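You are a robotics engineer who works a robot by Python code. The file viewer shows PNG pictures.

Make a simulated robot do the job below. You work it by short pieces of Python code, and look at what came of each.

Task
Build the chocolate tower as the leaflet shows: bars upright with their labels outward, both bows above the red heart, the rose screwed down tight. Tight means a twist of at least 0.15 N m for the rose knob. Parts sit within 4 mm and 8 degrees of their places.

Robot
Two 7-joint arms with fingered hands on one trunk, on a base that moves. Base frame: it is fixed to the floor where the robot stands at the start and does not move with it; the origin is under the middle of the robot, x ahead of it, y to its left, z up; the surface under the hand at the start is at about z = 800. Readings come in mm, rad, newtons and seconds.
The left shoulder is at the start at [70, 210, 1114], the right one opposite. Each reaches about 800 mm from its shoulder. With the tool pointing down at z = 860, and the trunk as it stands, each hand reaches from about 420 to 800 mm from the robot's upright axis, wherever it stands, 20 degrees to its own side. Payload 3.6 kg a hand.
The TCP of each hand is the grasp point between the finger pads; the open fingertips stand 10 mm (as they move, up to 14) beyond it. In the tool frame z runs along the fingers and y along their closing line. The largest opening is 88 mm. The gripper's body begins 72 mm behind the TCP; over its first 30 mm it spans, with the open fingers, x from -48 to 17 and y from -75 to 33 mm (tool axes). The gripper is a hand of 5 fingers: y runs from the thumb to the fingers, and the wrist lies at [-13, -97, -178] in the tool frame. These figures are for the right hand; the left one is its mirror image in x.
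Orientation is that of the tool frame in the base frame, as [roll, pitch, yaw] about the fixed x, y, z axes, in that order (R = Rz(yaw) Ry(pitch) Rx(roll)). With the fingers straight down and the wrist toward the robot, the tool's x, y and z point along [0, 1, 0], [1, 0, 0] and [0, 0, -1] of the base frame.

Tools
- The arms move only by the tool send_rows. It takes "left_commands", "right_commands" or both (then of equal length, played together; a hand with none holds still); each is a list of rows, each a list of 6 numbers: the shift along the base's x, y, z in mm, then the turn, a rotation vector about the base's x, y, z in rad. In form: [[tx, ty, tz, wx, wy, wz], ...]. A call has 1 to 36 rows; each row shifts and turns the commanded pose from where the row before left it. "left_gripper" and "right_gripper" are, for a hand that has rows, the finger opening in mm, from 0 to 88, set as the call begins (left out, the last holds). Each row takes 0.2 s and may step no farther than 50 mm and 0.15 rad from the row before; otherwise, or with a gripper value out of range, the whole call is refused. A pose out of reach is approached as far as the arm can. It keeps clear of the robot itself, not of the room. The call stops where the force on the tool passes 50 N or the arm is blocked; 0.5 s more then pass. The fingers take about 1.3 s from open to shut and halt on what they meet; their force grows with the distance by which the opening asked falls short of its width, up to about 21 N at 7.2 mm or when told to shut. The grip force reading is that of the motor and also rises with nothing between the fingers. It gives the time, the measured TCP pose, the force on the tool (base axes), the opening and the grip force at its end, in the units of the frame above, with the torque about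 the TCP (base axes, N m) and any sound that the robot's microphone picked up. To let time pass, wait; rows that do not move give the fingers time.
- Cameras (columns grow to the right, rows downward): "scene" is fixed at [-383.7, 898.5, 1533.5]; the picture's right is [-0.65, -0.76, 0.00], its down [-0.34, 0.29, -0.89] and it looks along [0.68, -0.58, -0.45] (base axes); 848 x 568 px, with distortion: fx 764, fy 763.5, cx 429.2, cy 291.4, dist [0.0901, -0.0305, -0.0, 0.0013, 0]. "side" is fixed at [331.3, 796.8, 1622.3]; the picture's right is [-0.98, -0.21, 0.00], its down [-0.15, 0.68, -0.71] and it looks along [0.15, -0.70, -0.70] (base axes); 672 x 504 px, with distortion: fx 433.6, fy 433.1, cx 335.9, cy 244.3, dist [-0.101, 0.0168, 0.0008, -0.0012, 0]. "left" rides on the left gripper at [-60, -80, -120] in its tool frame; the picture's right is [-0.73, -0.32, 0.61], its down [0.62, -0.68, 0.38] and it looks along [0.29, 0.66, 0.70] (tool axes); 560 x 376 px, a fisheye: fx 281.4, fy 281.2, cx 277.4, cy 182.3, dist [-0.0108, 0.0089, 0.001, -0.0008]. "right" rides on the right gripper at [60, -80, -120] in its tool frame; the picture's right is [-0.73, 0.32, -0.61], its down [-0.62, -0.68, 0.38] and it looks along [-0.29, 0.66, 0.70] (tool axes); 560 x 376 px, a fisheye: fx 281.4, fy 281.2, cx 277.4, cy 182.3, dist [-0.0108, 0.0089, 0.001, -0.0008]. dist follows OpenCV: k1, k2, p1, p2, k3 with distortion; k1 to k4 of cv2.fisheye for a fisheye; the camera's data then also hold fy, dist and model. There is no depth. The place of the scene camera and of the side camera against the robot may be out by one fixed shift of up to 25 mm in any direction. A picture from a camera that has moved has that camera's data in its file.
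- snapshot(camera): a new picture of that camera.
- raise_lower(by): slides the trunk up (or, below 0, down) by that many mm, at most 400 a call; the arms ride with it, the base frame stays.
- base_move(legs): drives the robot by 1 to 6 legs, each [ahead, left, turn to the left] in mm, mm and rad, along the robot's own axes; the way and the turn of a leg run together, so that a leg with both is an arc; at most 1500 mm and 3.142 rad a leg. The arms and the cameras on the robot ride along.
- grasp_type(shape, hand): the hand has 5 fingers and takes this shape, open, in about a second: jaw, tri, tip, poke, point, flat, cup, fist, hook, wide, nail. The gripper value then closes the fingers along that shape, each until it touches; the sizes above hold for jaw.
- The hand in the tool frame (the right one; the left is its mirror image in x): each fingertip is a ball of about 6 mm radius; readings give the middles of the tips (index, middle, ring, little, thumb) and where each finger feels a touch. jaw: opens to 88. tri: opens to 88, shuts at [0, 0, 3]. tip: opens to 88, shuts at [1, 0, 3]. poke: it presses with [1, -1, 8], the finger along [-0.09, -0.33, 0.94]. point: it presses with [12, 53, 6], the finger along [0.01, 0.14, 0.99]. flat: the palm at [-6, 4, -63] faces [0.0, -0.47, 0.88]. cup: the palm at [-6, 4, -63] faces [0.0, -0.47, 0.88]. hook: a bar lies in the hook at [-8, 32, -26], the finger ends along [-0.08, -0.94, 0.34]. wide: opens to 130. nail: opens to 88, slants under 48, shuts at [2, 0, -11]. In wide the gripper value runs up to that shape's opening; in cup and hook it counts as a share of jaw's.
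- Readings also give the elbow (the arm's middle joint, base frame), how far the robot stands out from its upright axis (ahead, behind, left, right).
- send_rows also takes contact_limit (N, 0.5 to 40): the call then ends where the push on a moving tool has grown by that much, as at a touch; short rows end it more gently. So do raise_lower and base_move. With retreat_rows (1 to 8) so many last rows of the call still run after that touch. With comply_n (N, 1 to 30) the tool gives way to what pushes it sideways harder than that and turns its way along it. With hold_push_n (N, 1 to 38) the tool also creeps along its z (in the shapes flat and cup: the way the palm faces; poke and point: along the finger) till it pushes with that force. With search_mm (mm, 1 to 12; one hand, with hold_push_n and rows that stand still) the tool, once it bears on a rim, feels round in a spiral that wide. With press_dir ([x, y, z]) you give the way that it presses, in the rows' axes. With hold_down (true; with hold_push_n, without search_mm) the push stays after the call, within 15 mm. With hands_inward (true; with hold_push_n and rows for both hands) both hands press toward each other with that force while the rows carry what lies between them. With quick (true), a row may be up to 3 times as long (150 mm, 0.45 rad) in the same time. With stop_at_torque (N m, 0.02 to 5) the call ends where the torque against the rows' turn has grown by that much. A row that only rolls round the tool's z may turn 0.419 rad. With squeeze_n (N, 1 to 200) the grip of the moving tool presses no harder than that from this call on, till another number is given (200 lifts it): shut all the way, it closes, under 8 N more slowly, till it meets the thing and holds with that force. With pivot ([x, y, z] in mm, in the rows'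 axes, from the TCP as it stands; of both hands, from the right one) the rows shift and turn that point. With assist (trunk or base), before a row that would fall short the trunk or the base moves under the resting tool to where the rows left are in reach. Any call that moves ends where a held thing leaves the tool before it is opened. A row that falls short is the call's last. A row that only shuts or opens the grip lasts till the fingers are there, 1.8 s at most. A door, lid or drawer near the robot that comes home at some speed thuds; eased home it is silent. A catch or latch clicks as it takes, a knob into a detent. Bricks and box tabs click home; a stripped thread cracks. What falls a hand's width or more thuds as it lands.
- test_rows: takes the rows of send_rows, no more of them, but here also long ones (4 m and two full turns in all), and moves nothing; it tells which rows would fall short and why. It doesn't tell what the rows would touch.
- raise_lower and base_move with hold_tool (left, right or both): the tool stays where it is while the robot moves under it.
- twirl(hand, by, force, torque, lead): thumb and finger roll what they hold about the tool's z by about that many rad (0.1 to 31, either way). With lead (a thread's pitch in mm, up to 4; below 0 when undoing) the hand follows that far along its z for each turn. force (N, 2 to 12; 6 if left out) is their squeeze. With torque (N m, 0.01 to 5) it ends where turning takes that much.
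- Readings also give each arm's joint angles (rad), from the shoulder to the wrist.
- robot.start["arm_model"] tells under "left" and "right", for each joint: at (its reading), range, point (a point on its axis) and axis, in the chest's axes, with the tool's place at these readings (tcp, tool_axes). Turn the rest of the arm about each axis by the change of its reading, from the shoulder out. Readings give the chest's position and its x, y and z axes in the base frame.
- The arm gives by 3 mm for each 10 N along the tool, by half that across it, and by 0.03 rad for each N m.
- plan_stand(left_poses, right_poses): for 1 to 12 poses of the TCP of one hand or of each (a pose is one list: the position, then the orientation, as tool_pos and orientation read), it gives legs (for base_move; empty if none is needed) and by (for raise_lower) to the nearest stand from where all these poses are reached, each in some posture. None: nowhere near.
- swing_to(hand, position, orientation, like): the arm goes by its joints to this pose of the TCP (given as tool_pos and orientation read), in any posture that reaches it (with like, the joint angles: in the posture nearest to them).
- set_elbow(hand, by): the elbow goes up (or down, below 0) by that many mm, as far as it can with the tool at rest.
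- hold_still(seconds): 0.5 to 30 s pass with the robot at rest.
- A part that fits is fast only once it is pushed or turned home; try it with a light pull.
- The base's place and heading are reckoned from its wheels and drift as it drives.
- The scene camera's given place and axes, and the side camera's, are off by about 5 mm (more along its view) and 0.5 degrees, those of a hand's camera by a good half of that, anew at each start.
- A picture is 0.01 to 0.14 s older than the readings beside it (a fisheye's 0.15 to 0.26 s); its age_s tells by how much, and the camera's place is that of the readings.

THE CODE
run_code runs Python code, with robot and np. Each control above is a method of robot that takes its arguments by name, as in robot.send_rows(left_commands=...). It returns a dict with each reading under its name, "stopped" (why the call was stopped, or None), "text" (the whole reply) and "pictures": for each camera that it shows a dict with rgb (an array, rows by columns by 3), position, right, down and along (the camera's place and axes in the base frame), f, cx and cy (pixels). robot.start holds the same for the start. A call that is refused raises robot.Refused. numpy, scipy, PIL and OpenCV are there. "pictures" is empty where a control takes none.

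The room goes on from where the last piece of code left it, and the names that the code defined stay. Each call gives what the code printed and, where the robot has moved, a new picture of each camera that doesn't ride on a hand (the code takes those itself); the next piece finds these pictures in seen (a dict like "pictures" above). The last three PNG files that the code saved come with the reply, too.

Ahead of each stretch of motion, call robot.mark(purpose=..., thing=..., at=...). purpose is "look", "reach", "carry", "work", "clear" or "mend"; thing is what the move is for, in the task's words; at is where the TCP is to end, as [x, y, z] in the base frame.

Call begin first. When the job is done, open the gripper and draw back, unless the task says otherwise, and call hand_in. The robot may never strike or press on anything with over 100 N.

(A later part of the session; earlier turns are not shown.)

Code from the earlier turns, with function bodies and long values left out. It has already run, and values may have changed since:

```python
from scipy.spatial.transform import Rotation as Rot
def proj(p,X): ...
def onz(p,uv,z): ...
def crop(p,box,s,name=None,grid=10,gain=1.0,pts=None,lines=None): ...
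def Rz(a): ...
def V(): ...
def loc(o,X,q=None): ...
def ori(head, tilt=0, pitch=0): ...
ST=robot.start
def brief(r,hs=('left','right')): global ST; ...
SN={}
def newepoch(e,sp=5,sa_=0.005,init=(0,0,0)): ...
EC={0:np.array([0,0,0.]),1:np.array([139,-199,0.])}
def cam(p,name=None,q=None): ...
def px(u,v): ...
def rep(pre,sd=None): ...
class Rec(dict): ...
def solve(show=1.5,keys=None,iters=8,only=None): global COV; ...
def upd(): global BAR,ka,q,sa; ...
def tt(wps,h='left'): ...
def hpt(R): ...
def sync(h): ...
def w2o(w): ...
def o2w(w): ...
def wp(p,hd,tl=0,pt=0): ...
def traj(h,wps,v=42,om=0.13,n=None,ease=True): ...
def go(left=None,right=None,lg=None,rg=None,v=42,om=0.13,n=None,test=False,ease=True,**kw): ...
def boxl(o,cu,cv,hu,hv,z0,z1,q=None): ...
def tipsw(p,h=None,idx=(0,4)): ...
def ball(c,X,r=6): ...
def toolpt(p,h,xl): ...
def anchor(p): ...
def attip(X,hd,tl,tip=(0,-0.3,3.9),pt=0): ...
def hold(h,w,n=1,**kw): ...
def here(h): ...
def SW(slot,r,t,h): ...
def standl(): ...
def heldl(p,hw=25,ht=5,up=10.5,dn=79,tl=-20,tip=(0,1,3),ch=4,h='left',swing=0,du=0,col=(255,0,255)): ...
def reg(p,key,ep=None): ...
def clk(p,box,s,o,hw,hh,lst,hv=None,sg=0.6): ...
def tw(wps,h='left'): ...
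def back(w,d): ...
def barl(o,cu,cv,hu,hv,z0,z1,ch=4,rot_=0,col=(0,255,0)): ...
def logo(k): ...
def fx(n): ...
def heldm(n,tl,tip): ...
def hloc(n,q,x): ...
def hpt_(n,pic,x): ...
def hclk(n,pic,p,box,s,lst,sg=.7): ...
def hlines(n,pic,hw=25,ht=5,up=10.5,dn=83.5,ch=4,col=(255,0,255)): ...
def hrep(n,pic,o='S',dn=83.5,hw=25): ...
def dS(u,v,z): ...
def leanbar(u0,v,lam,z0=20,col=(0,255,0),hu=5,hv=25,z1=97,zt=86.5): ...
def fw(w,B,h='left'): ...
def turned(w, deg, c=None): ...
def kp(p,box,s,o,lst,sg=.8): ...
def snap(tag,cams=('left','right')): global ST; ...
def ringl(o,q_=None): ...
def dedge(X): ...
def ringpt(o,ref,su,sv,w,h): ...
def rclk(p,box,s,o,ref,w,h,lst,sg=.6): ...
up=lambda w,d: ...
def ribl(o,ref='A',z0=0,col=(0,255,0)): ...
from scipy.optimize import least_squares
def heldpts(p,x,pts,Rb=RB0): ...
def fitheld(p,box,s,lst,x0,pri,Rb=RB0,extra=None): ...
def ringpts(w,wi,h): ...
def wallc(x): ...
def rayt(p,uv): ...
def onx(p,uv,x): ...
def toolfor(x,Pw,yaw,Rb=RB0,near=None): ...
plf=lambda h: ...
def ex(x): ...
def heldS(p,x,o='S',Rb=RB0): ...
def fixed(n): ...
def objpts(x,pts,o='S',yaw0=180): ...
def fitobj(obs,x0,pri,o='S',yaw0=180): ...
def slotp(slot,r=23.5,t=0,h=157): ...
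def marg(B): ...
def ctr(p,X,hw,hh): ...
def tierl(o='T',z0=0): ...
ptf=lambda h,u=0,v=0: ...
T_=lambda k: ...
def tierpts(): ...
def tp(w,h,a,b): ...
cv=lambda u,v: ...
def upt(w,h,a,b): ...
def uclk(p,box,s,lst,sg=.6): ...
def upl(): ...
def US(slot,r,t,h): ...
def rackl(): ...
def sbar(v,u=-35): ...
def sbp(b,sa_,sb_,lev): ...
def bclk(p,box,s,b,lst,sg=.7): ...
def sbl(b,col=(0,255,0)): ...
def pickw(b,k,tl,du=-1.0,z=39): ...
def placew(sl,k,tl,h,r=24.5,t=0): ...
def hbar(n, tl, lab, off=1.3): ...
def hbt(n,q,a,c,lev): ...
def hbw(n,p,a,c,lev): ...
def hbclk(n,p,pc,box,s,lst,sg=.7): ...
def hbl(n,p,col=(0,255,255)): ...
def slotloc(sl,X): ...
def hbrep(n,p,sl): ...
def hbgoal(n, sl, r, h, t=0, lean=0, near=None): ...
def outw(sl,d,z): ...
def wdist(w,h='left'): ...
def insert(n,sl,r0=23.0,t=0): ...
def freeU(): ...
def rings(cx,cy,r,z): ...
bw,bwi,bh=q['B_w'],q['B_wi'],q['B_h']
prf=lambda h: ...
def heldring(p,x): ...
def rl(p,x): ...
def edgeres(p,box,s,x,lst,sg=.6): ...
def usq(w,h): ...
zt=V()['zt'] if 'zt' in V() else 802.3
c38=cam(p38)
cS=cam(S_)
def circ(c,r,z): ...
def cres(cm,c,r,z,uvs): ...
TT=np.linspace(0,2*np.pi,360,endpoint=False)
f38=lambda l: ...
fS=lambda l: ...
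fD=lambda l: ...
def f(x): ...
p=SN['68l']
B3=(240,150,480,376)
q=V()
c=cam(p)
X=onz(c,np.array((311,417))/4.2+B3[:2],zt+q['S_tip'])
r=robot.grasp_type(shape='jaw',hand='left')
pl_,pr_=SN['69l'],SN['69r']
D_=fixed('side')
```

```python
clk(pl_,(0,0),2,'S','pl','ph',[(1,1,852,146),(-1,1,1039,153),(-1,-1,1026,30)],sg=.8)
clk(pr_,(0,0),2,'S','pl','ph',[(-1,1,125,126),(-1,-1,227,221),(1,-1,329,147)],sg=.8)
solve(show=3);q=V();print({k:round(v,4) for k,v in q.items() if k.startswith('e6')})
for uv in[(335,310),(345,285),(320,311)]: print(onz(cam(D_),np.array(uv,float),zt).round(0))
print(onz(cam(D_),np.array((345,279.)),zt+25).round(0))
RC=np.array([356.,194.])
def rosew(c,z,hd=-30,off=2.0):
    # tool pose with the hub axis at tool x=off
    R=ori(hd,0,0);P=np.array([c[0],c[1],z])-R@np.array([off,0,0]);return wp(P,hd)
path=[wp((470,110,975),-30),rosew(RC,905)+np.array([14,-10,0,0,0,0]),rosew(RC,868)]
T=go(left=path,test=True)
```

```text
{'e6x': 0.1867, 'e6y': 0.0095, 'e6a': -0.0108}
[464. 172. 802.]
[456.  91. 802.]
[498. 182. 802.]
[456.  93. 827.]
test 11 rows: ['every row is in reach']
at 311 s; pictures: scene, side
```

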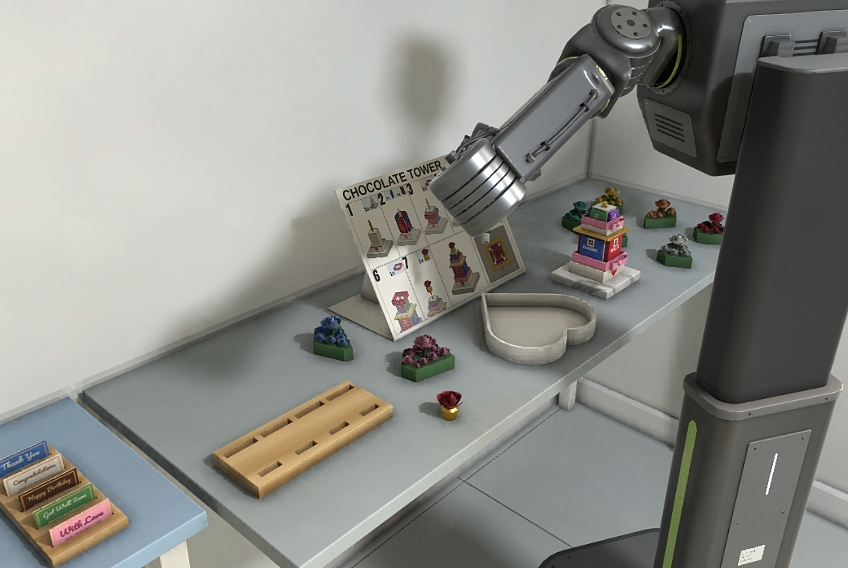

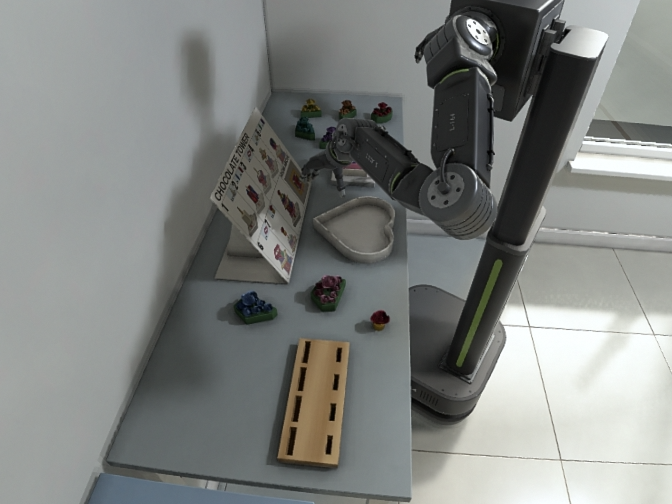

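```python
robot.mark(purpose='reach',thing='rose knob',at=[float(x) for x in w2o(rosew(RC,814))[:3]])
r=go(left=path,lg=62,v=36)
snap('70',('left',))
p=SN['70l'];c=cam(p)
L=[circ(RC,14,zt),circ(RC,14,zt+14),(circ(RC,20,zt+33),(0,255,255))]
crop(c,(0,0,560,376),2,'a.png',gain=1.2,grid=50,lines=L)
uv=proj(c,np.array([[*RC,zt+18]]))[0];B4=(int(uv[0]-45),int(uv[1]-45),int(uv[0]+45),int(uv[1]+45));print(B4)
crop(c,B4,11,'b.png',gain=1.4,grid=10)
print(np.array(r['left_fingertips']))
```

```text
stopped: None | t 314.9 base [136.3, -198.3, -0.374] chest [136.7, -200.0, 1351.4]
  left [352.7, 195.5, 869.6] [3.141, -0.002, 1.056] F [0.1, 0.4, 0.2] M [0.01, 0.03, 0.0] w 61.6 gf 0.1 q [-1.091, 0.126, 0.813, 1.813, 1.588, -0.862, -1.401]
   > left joints allow a turn about the tool's z of: [4.189, -0.698]
  err left [2.1 0.9 1.6] [ 0.08 -0.09 -0.12] tips [[-4.2, 36.8, 3.3], [0.3, -38.0, 1.1]]
  pic 70l vs last reading [-0.3  0.9  2. ]
(283, 210, 373, 300)
[[ -4.2  36.8   3.3]
 [  8.1  36.8   2.9]
 [ 22.4  38.3  -0.3]
 [ 36.3  38.2 -10.7]
 [  0.3 -38.    1.1]]
at 315 s; pictures: scene, side, a.png, b.png
```

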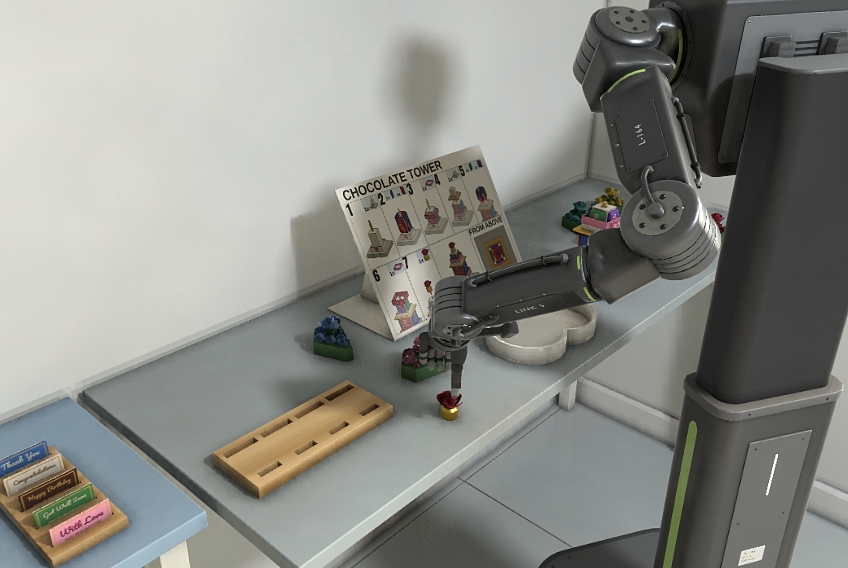

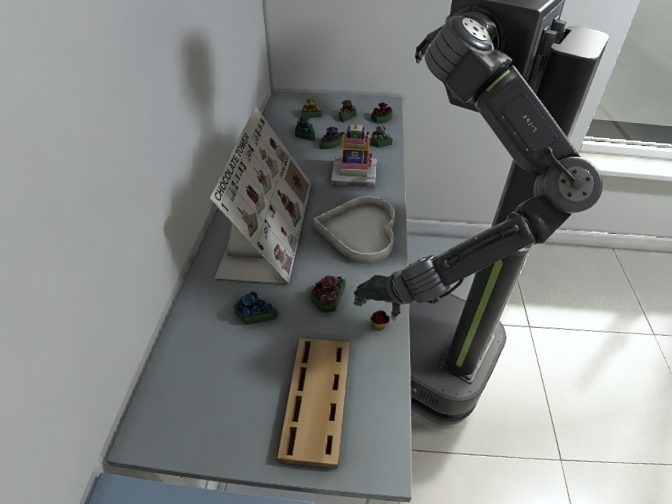

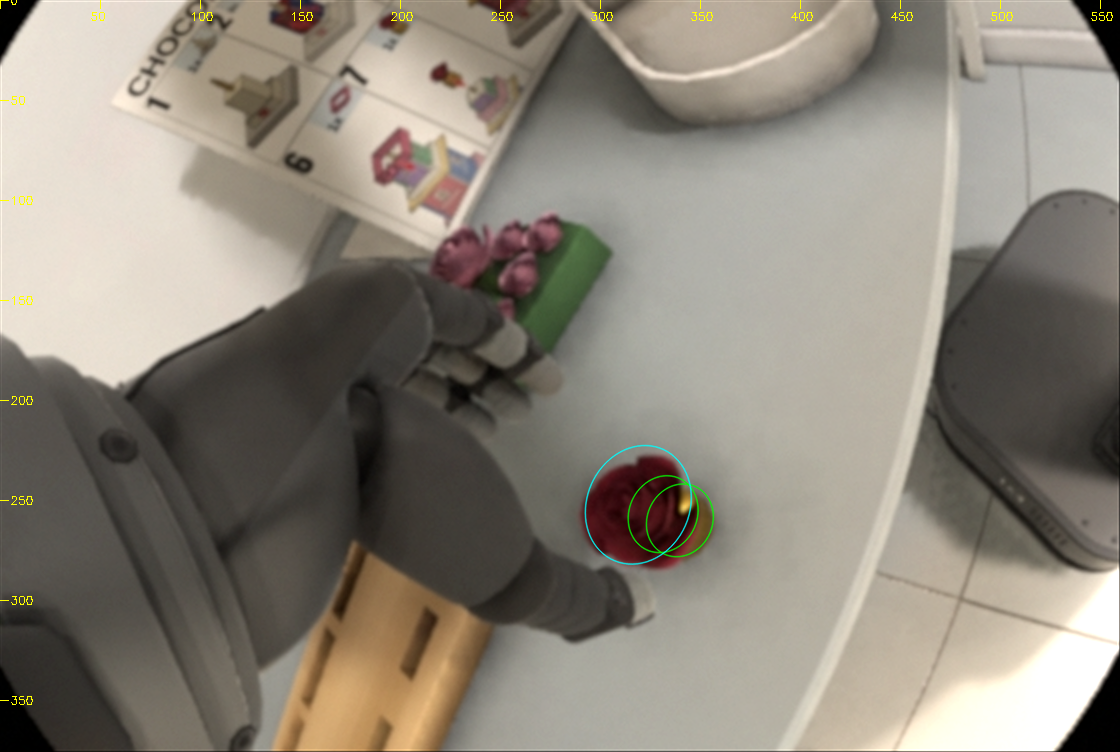

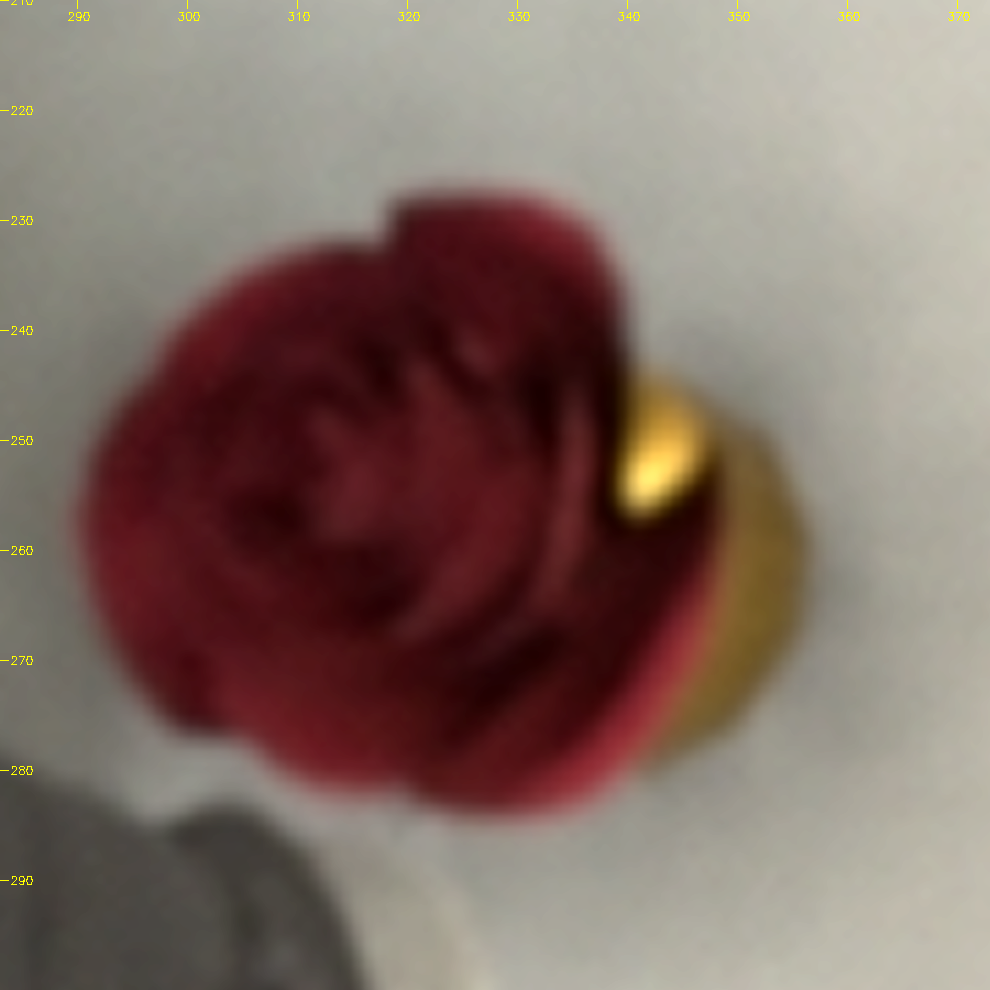

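```python
f70=lambda l:np.array(l)/11+B4[:2]
P70=f70([(765,433),(808,545),(790,648),(735,733),(658,773)])
def f(x):
    r=x[0]
    return np.r_[cres(c,x[2:4],r,zt,P70),cres(c,x[2:4],r,zt+x[1],f70([(650,375)]))[:0],
      cres(c38,x[4:6],r,zt,f38([(735,448),(755,520),(735,600),(680,670),(600,710)])),cres(c38,x[4:6],r,zt+x[1],f38([(565,312),(420,645),(375,600)])),
      cres(cS,x[6:8],r,zt,fS([(290,660),(350,708),(435,724),(520,708),(580,660)])),cres(cS,x[6:8],r,zt+x[1],fS([(280,520),(350,578),(440,596),(530,578),(594,520)])),(x[1]-14)/2]
o=least_squares(f,[14,14,*RC,357,193,355,195],bounds=([10,10]+[340,180]*3,[18,20]+[370,210]*3));print(o.x.round(1),o.fun.round(1))
RC=o.x[2:4];Rr_=o.x[0]
L=[circ(RC,Rr_,zt),circ(RC,Rr_,zt+14),(circ(RC,20,zt+30),(0,255,255)),(circ(RC,3,zt+33),(255,255,0))]
crop(c,B4,11,'b.png',gain=1.4,grid=10,lines=L)
print(here('left'), o2w(np.r_[p['st']['left_tool_pos'],0,0,0]))
```

```text
[ 13.7  13.7 354.4 195.8 356.8 194.  355.1 194.7] [ 0.3 -0.2 -0.3  0.2  0.1 -0.8  0.1  0.4  0.1 -0.3  0.2  0.1 -0.3 -0.1
  0.   0.  -0.1 -0.   0.3 -0.  -0.  -0.1  0.3 -0.2]
[355.         192.26794919 868.         -30.           0.
   0.        ] [ 3.56826062e+02  1.94058611e+02  8.71633649e+02 -6.20807179e-01
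  0.00000000e+00  0.00000000e+00]
at 315 s; pictures: b.png
```

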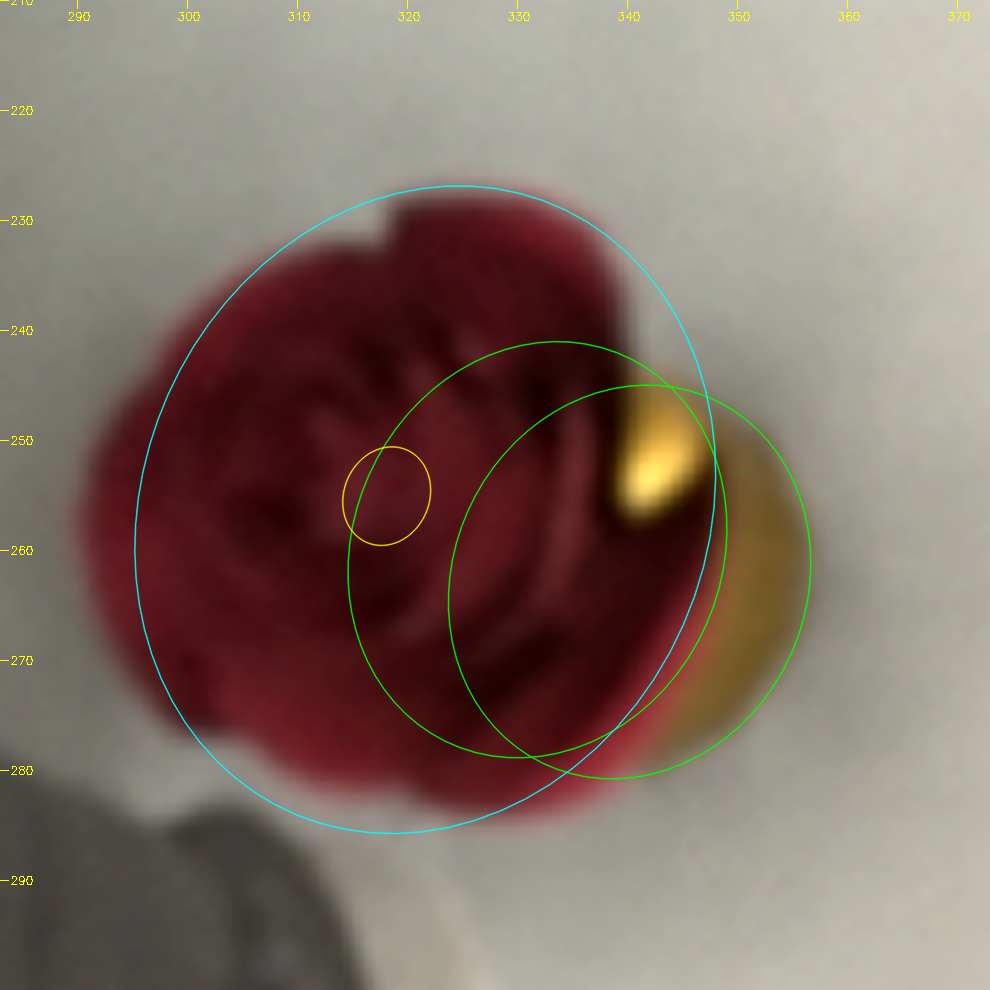

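```python
tg=wp((351.6,192.0,813.6),-30)
r=go(left=[wp((352,192,850),-30),tg],v=9,contact_limit=3)
snap('71',('left',))
p=SN['71l'];c=cam(p)
B5=(250,170,370,300)
crop(c,B5,7.5,'a.png',gain=1.4,grid=10,pts=tipsw(p,idx=(0,1,2,4)))
S_=fixed('scene');crop(cam(S_),(415,365,485,435),13,'b.png',gain=1.5,grid=10)
D_=fixed('side');crop(cam(D_),(345,285,415,345),13,'c.png',gain=1.5,grid=10)
```

```text
stopped: None | t 317.7 base [136.3, -198.3, -0.374] chest [136.9, -200.0, 1351.4]
  left [349.4, 195.4, 814.8] [3.141, -0.002, 1.056] F [-0.4, 0.6, -0.2] M [-0.02, 0.02, 0.0] w 61.6 gf 0.0 q [-0.967, 0.127, 0.761, 1.607, 1.6, -0.841, -1.555]
   > left joints allow a turn about the tool's z of: [5.061, -0.698]
  err left [2.2 1.1 1.2] [ 0.08 -0.09 -0.12] tips [[-4.2, 36.8, 3.3], [0.3, -38.0, 1.1]]
  pic 71l vs last reading [ 0.2  0.8 -0.1]
at 318 s; pictures: scene, side, a.png, b.png, c.png
```

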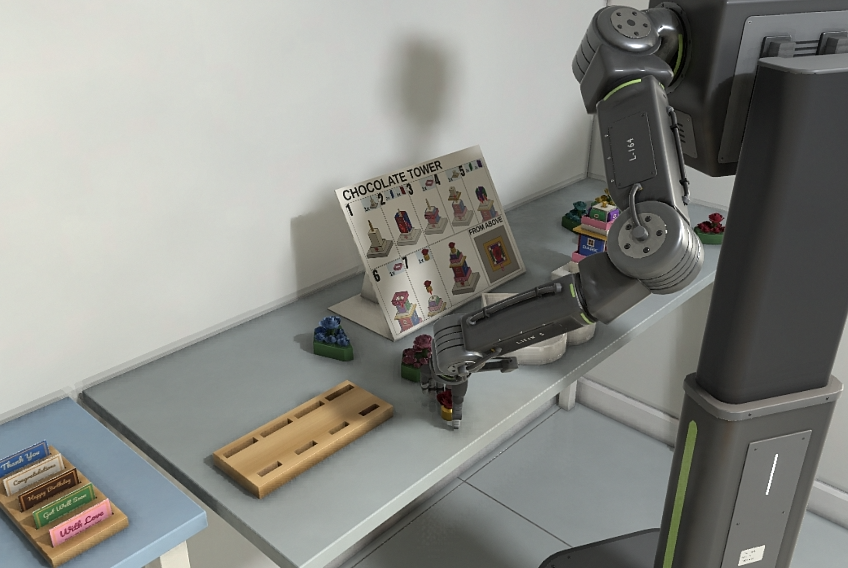

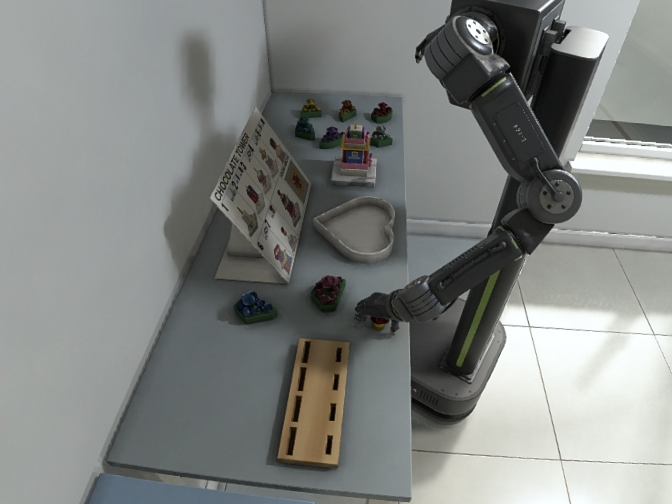

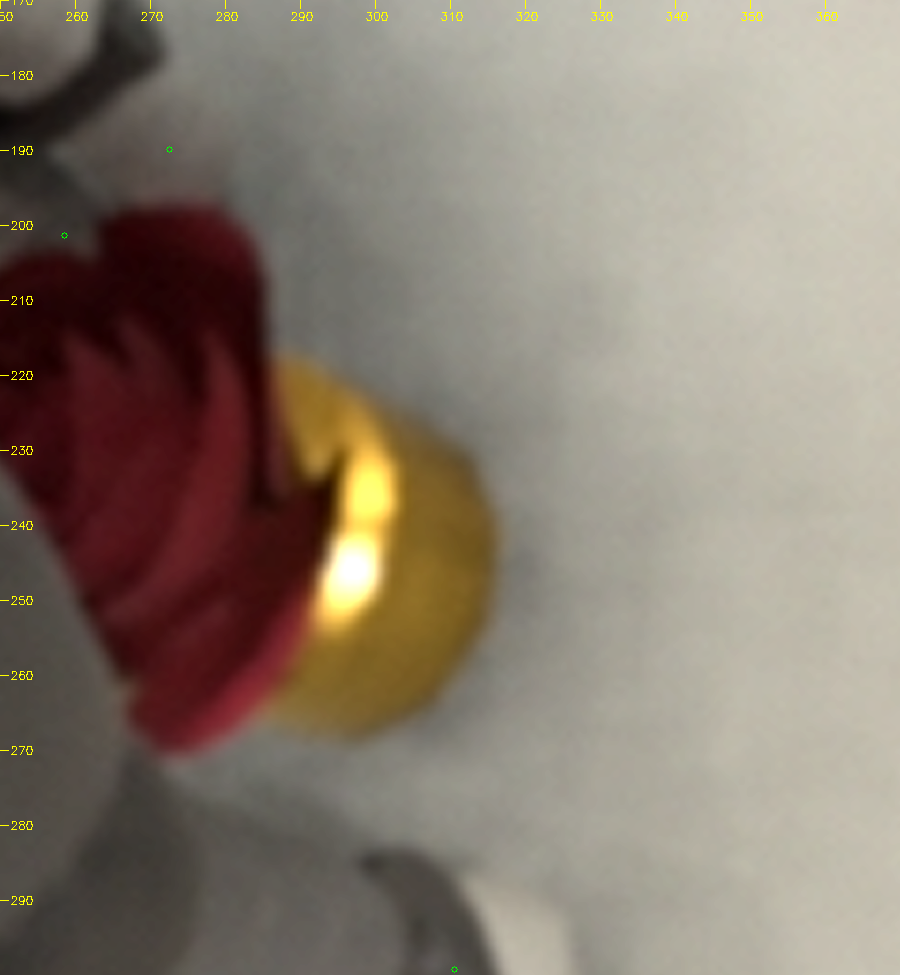

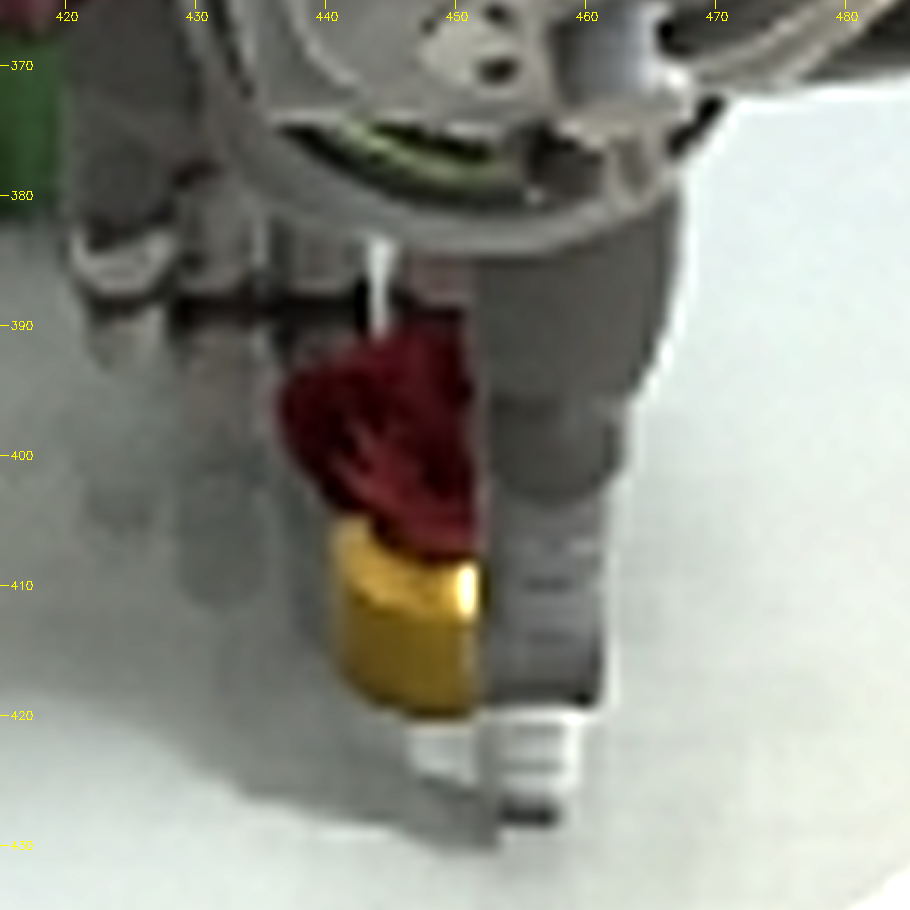

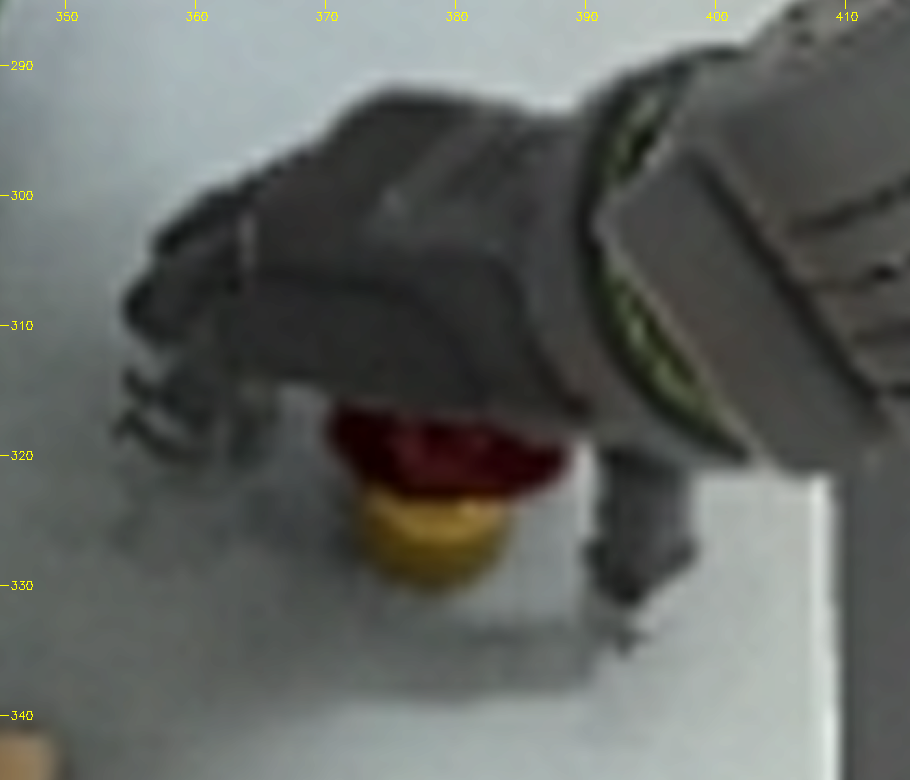

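```python
f71=lambda l:np.array(l)/7.5+B5[:2]
def hubfit(p,bot,top,x0,pri,r=13.7,h=13.7):
    c=cam(p);cc=np.c_[r*np.cos(TT),r*np.sin(TT)]
    Pt=heldpts(p,np.zeros(6),[(0,0,0),(1,0,0),(0,1,0),(0,0,1)],Rb=np.eye(3));O=Pt[0];Rt=(Pt[1:]-O).T
    def ring(x,z):
        R=Rot.from_rotvec([x[3],x[4],0]).as_matrix()
        return (np.c_[cc,np.full(len(cc),-z)]@R.T+x[:3])@Rt.T+O
    def res(L,uvs):
        L=proj(c,L);ctr=L.mean(0);out=[]
        for uv in uvs:
            d_=np.linalg.norm(L-uv,axis=1);i=np.argmin(d_);d=L[(i+1)%len(L)]-L[i-1];d/=np.linalg.norm(d);n=np.array([d[1],-d[0]]);n*=np.sign(n@(L[i]-ctr));out.append(n@(uv-L[i]))
        return np.array(out)
    f=lambda x:np.r_[res(ring(x,0),bot)/.5,res(ring(x,h),top)/.7 if len(top) else [],(x-x0)/pri]
    o=least_squares(f,x0,diff_step=None,x_scale=np.array([1,1,1,.02,.02]));sd=np.sqrt(np.diag(np.linalg.inv(o.jac.T@o.jac)))
    print('hub bottom in tool',o.x[:3].round(1),'tilt',np.degrees(o.x[3:]).round(1),'sd',sd[:3].round(1),np.degrees(sd[3:]).round(1),'res',o.fun[:-5].round(1))
    return o.x,[ring(o.x,0)[::5],ring(o.x,h)[::5]],O+Rt@o.x[:3]
xh,L,Xw=hubfit(p,f71([(470,455),(496,535),(488,600),(445,685),(395,730),(345,742)]),f71([(290,354),(350,388),(396,480),(378,590)]),np.array([2,0,12.5,0,0]),np.array([4,4,1,.003,.003]))
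print(Xw.round(1))
crop(c,B5,7.5,'a.png',gain=1.4,grid=10,lines=L)
```

```text
hub bottom in tool [ 1.  -1.4 12.2] tilt [ 0. -0.] sd [0.4 0.5 0.9] [0.2 0.2] res [ 0.5  0.2 -0.4 -0.1  0.9 -0.2  0.5 -0.5 -0.1 -0.5]
[353.4 195.4 802.5]
at 318 s; pictures: a.png
```

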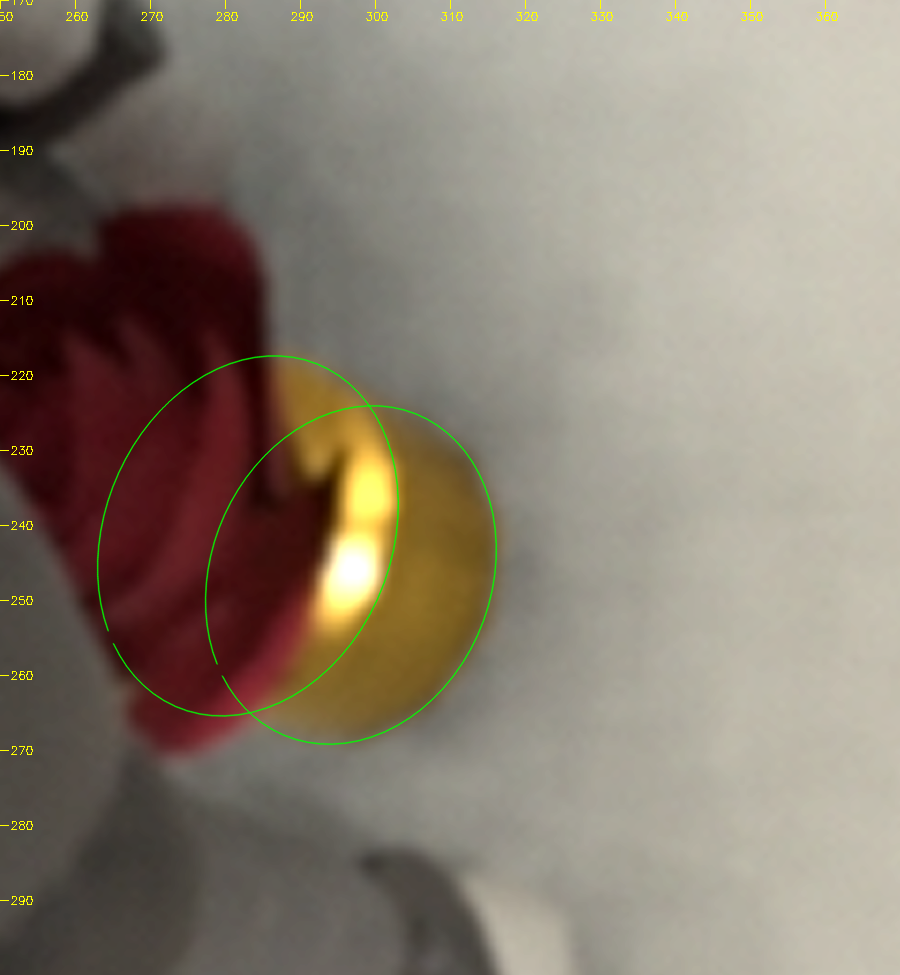

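```python
r=hold('left',17,n=1,squeeze_n=6)
print(np.array(r['left_fingertips']))
snap('72',('left',))
p=SN['72l'];c=cam(p)
crop(c,(230,160,370,300),7,'a.png',gain=1.4,grid=10,lines=hubfit(p,[],[],xh,np.ones(5)*.001)[1])
S_=fixed('scene');crop(cam(S_),(415,365,485,435),13,'b.png',gain=1.5,grid=10)
D_=fixed('side');crop(cam(D_),(345,285,415,345),13,'c.png',gain=1.5,grid=10)
```

```text
stopped: None | t 319.4 base [136.3, -198.3, -0.374] chest [136.8, -200.1, 1351.4]
  left [349.3, 195.0, 814.9] [3.141, -0.002, 1.056] F [-0.3, -0.7, -0.2] M [0.02, 0.01, 0.02] w 20.7 gf 3.4 q [-0.967, 0.127, 0.759, 1.609, 1.599, -0.841, -1.555]
   > left_mean force: [-0.17, -0.02, 0.0]
   > left_touch: [[-1.6, 12.0, 3.5], [8.8, 12.1, 2.8], -, -, [-0.5, -14.2, 2.0]]
   > right_mean force: [0.08, 0.04, 0.2]
   > left joints allow a turn about the tool's z of: [5.061, -0.698]
  tips [[-4.5, 14.8, 3.8], [-0.4, -18.2, 2.1]]
[[ -4.5  14.8   3.8]
 [  9.8  16.    3.3]
 [ 23.4   9.5  -0.1]
 [ 35.1  10.3 -10. ]
 [ -0.4 -18.2   2.1]]
  pic 72l vs last reading [ 0.3  0.7 -0.1]
hub bottom in tool [ 1.  -1.4 12.2] tilt [ 0. -0.] sd [0. 0. 0.] [0.1 0.1] res []
at 319 s; pictures: scene, side, a.png, b.png, c.png
```

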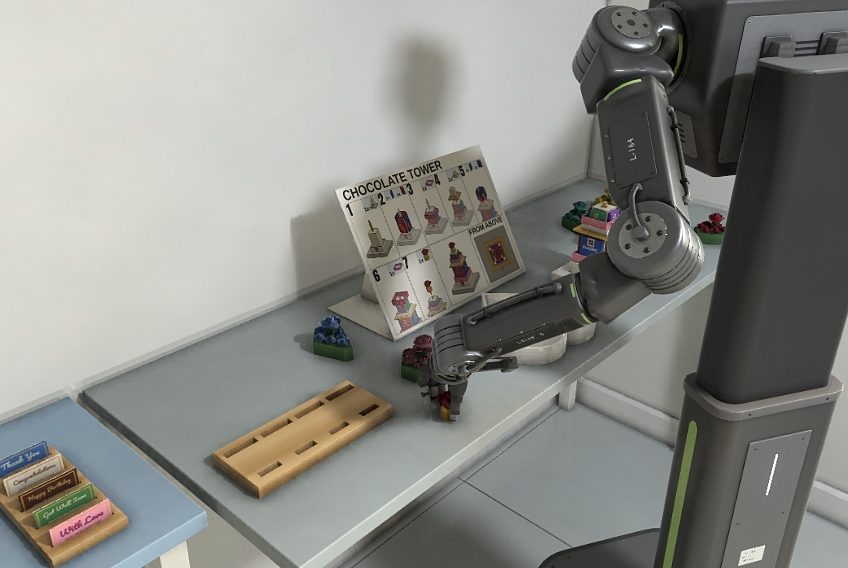

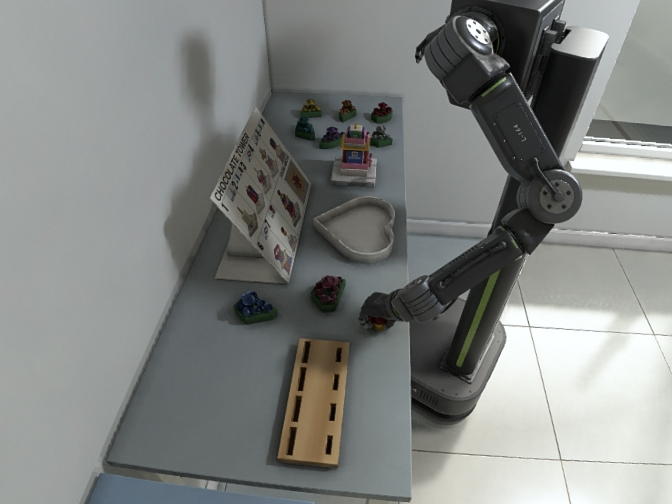

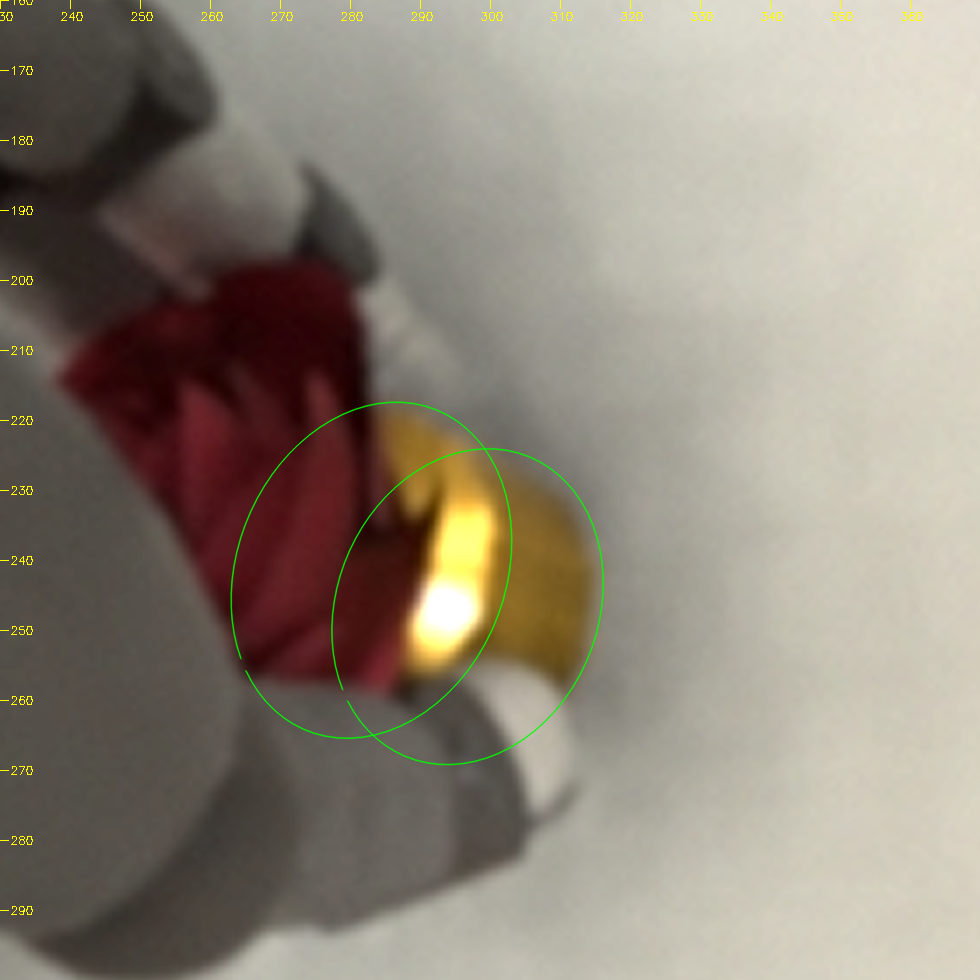

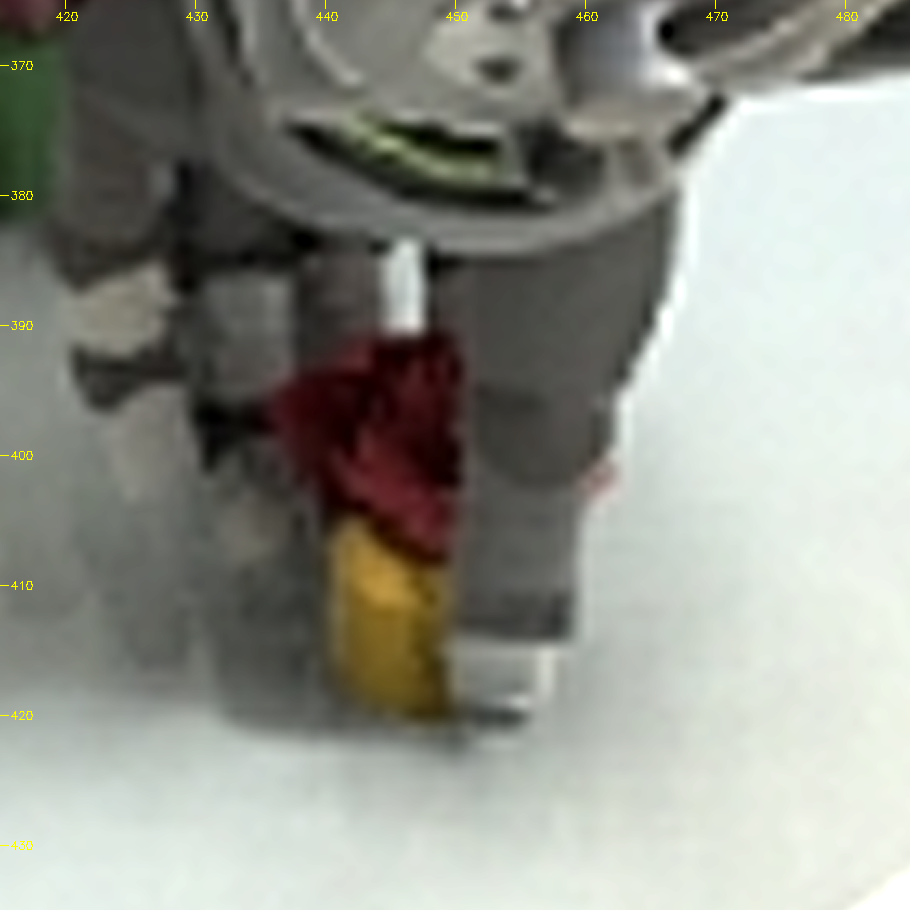

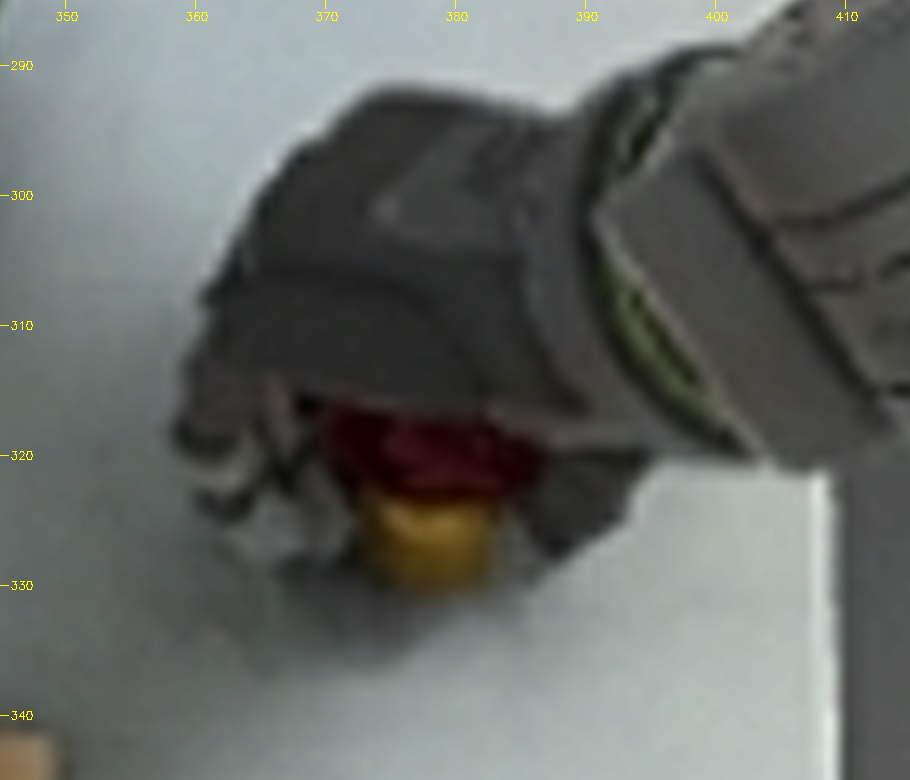

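```python
ROD=np.array([520.4,-386.8]);ZTIP=zt+180.6
HX=np.array([2.8,-1.0,12.2])
def knobw(zb,hd,c=None,hx=None):
    c=ROD if c is None else c;hx=HX if hx is None else hx
    return wp(np.array([c[0],c[1],zb])-ori(hd,0,0)@hx,hd)
for hd0 in(-30,-15,0):
    path=[wp((356,189,862),-30),wp((468,110,972),-28),wp((545,-40,1018),-24),wp((538,-240,1032),(hd0-24)/2),knobw(ZTIP+26,hd0)+np.array([1,18,0,0,0,0]),knobw(ZTIP+10,hd0)]
    rows,X=traj('left',path,v=46,om=.14)
    def ext(X,wps):
        Xs=[X[-1]]+[w2o(w) for w in wps]
        return [[float(x) for x in (*(b[:3]-a[:3]),*Rot.from_matrix(ori(*b[3:])@ori(*a[3:]).T).as_rotvec())] for a,b in zip(Xs[:-1],Xs[1:])]
    more=ext(X,[knobw(ZTIP-5,hd0)]+[knobw(ZTIP-6,h) for h in np.linspace(hd0,-220,11)[1:]])
    print(hd0,len(rows),len(more),[l[:330] for l in robot.test_rows(left_commands=rows+more)['text'].split('\n') if 'fingertips' not in l])
```

```text
-30 19 11 ['left hand would fall short: row 11, 12, 13 (row 11: joint 4 at its end (1 is at the shoulder); short by 23.0 mm and 0.0 rad; another posture of the arm reaches the last pose; with assist the robot looks for a place from which the rows are in reach)']
-15 19 11 ['left hand would fall short: row 11, 12, 13, 14 (row 11: joint 4 at its end (1 is at the shoulder); short by 30.0 mm and 0.017 rad; another posture of the arm reaches the last pose; with assist the robot looks for a place from which the rows are in reach)']
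0 19 11 ['left hand would fall short: row 11, 12, 13, 14 (row 11: joint 4 at its end (1 is at the shoulder); short by 31.0 mm and 0.017 rad; another posture of the arm reaches the last pose; with assist the robot looks for a place from which the rows are in reach)']
at 319 s; pictures: scene, side
```

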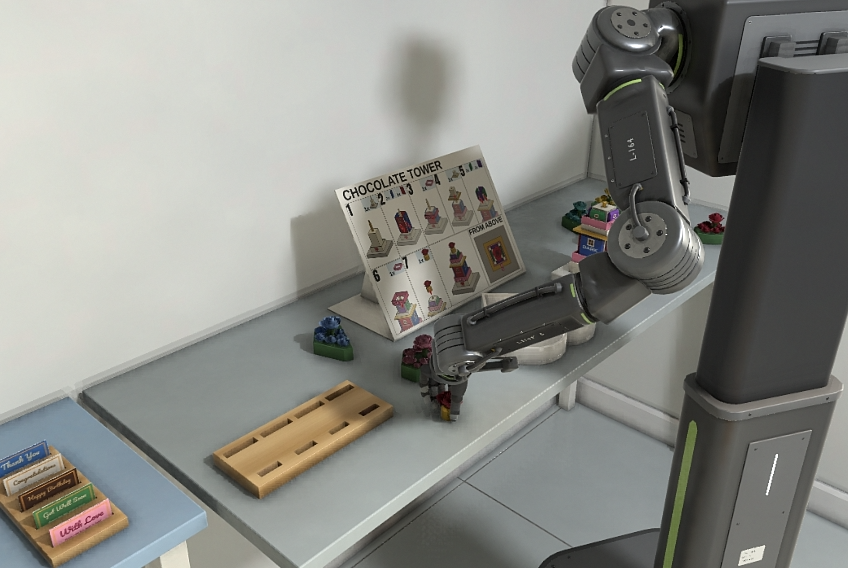

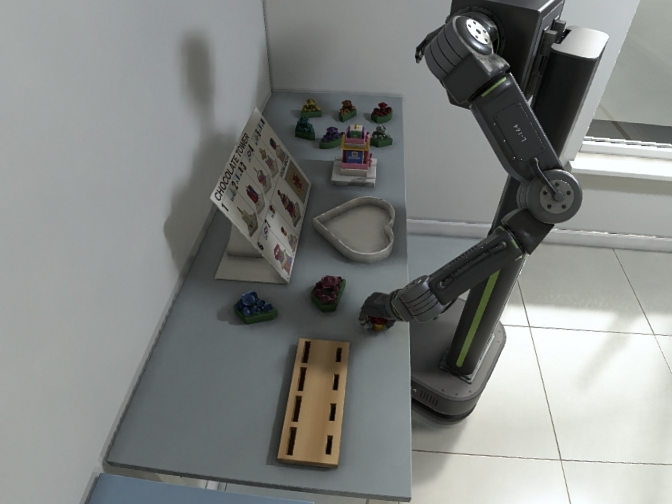

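```python
for hd0 in(-30,-15,0):
    path=[wp((356,189,862),-30),wp((455,112,945),-30),wp((535,-40,965),-30),wp((542,-200,996),(hd0-30)/2),knobw(ZTIP+27,hd0)+np.array([6,52,0,0,0,0]),knobw(ZTIP+10,hd0)]
    rows,X=traj('left',path,v=46,om=.14)
    more=ext(X,[knobw(ZTIP-5,hd0)]+[knobw(ZTIP-6,h) for h in np.linspace(hd0,-220,11)[1:]])
    print(hd0,len(rows),len(more),[l[:330] for l in robot.test_rows(left_commands=rows+more)['text'].split('\n') if 'fingertips' not in l])
print(np.array([o2w(x) for x in X]).round(0))
```

```text
-30 19 11 ['every row is in reach']
-15 19 11 ['every row is in reach']
0 19 11 ["left hand would fall short: row 13, 14, 15, 16, 17, 18, 19, 20, 21, 22, 23, 24, 25, 26, 27, 28, 29, 30 (row 13: the arm would meet the robot's body; short by 19.0 mm and 0.035 rad; another posture of the arm reaches the last pose; with assist the robot looks for a place from which the rows are in reach)"]
[[ 352.  192.  814.  -30.    0.    0.]
 [ 352.  192.  829.  -30.    0.    0.]
 [ 355.  189.  859.  -30.    0.    0.]
 [ 375.  177.  894.  -30.    0.    0.]
 [ 404.  156.  918.  -30.    0.    0.]
 [ 435.  132.  936.  -30.    0.    0.]
 [ 464.  102.  948.  -30.    0.    0.]
 [ 489.   67.  953.  -30.    0.    0.]
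 [ 512.   30.  957.  -30.    0.    0.]
 [ 528.   -9.  961.  -30.    0.    0.]
 [ 536.  -51.  967.  -30.    0.    0.]
 [ 539.  -94.  975.  -27.    0.    0.]
 [ 541. -136.  983.  -22.    0.    0.]
 [ 542. -179.  992.  -17.    0.    0.]
 [ 541. -221. 1001.  -13.    0.    0.]
 [ 537. -263. 1011.   -7.    0.    0.]
 [ 532. -305. 1020.   -2.    0.    0.]
 [ 526. -348. 1021.    0.    0.    0.]
 [ 523. -376. 1012.    0.    0.    0.]
 [ 521. -390. 1005.    0.    0.    0.]]
at 319 s; pictures: scene, side
```

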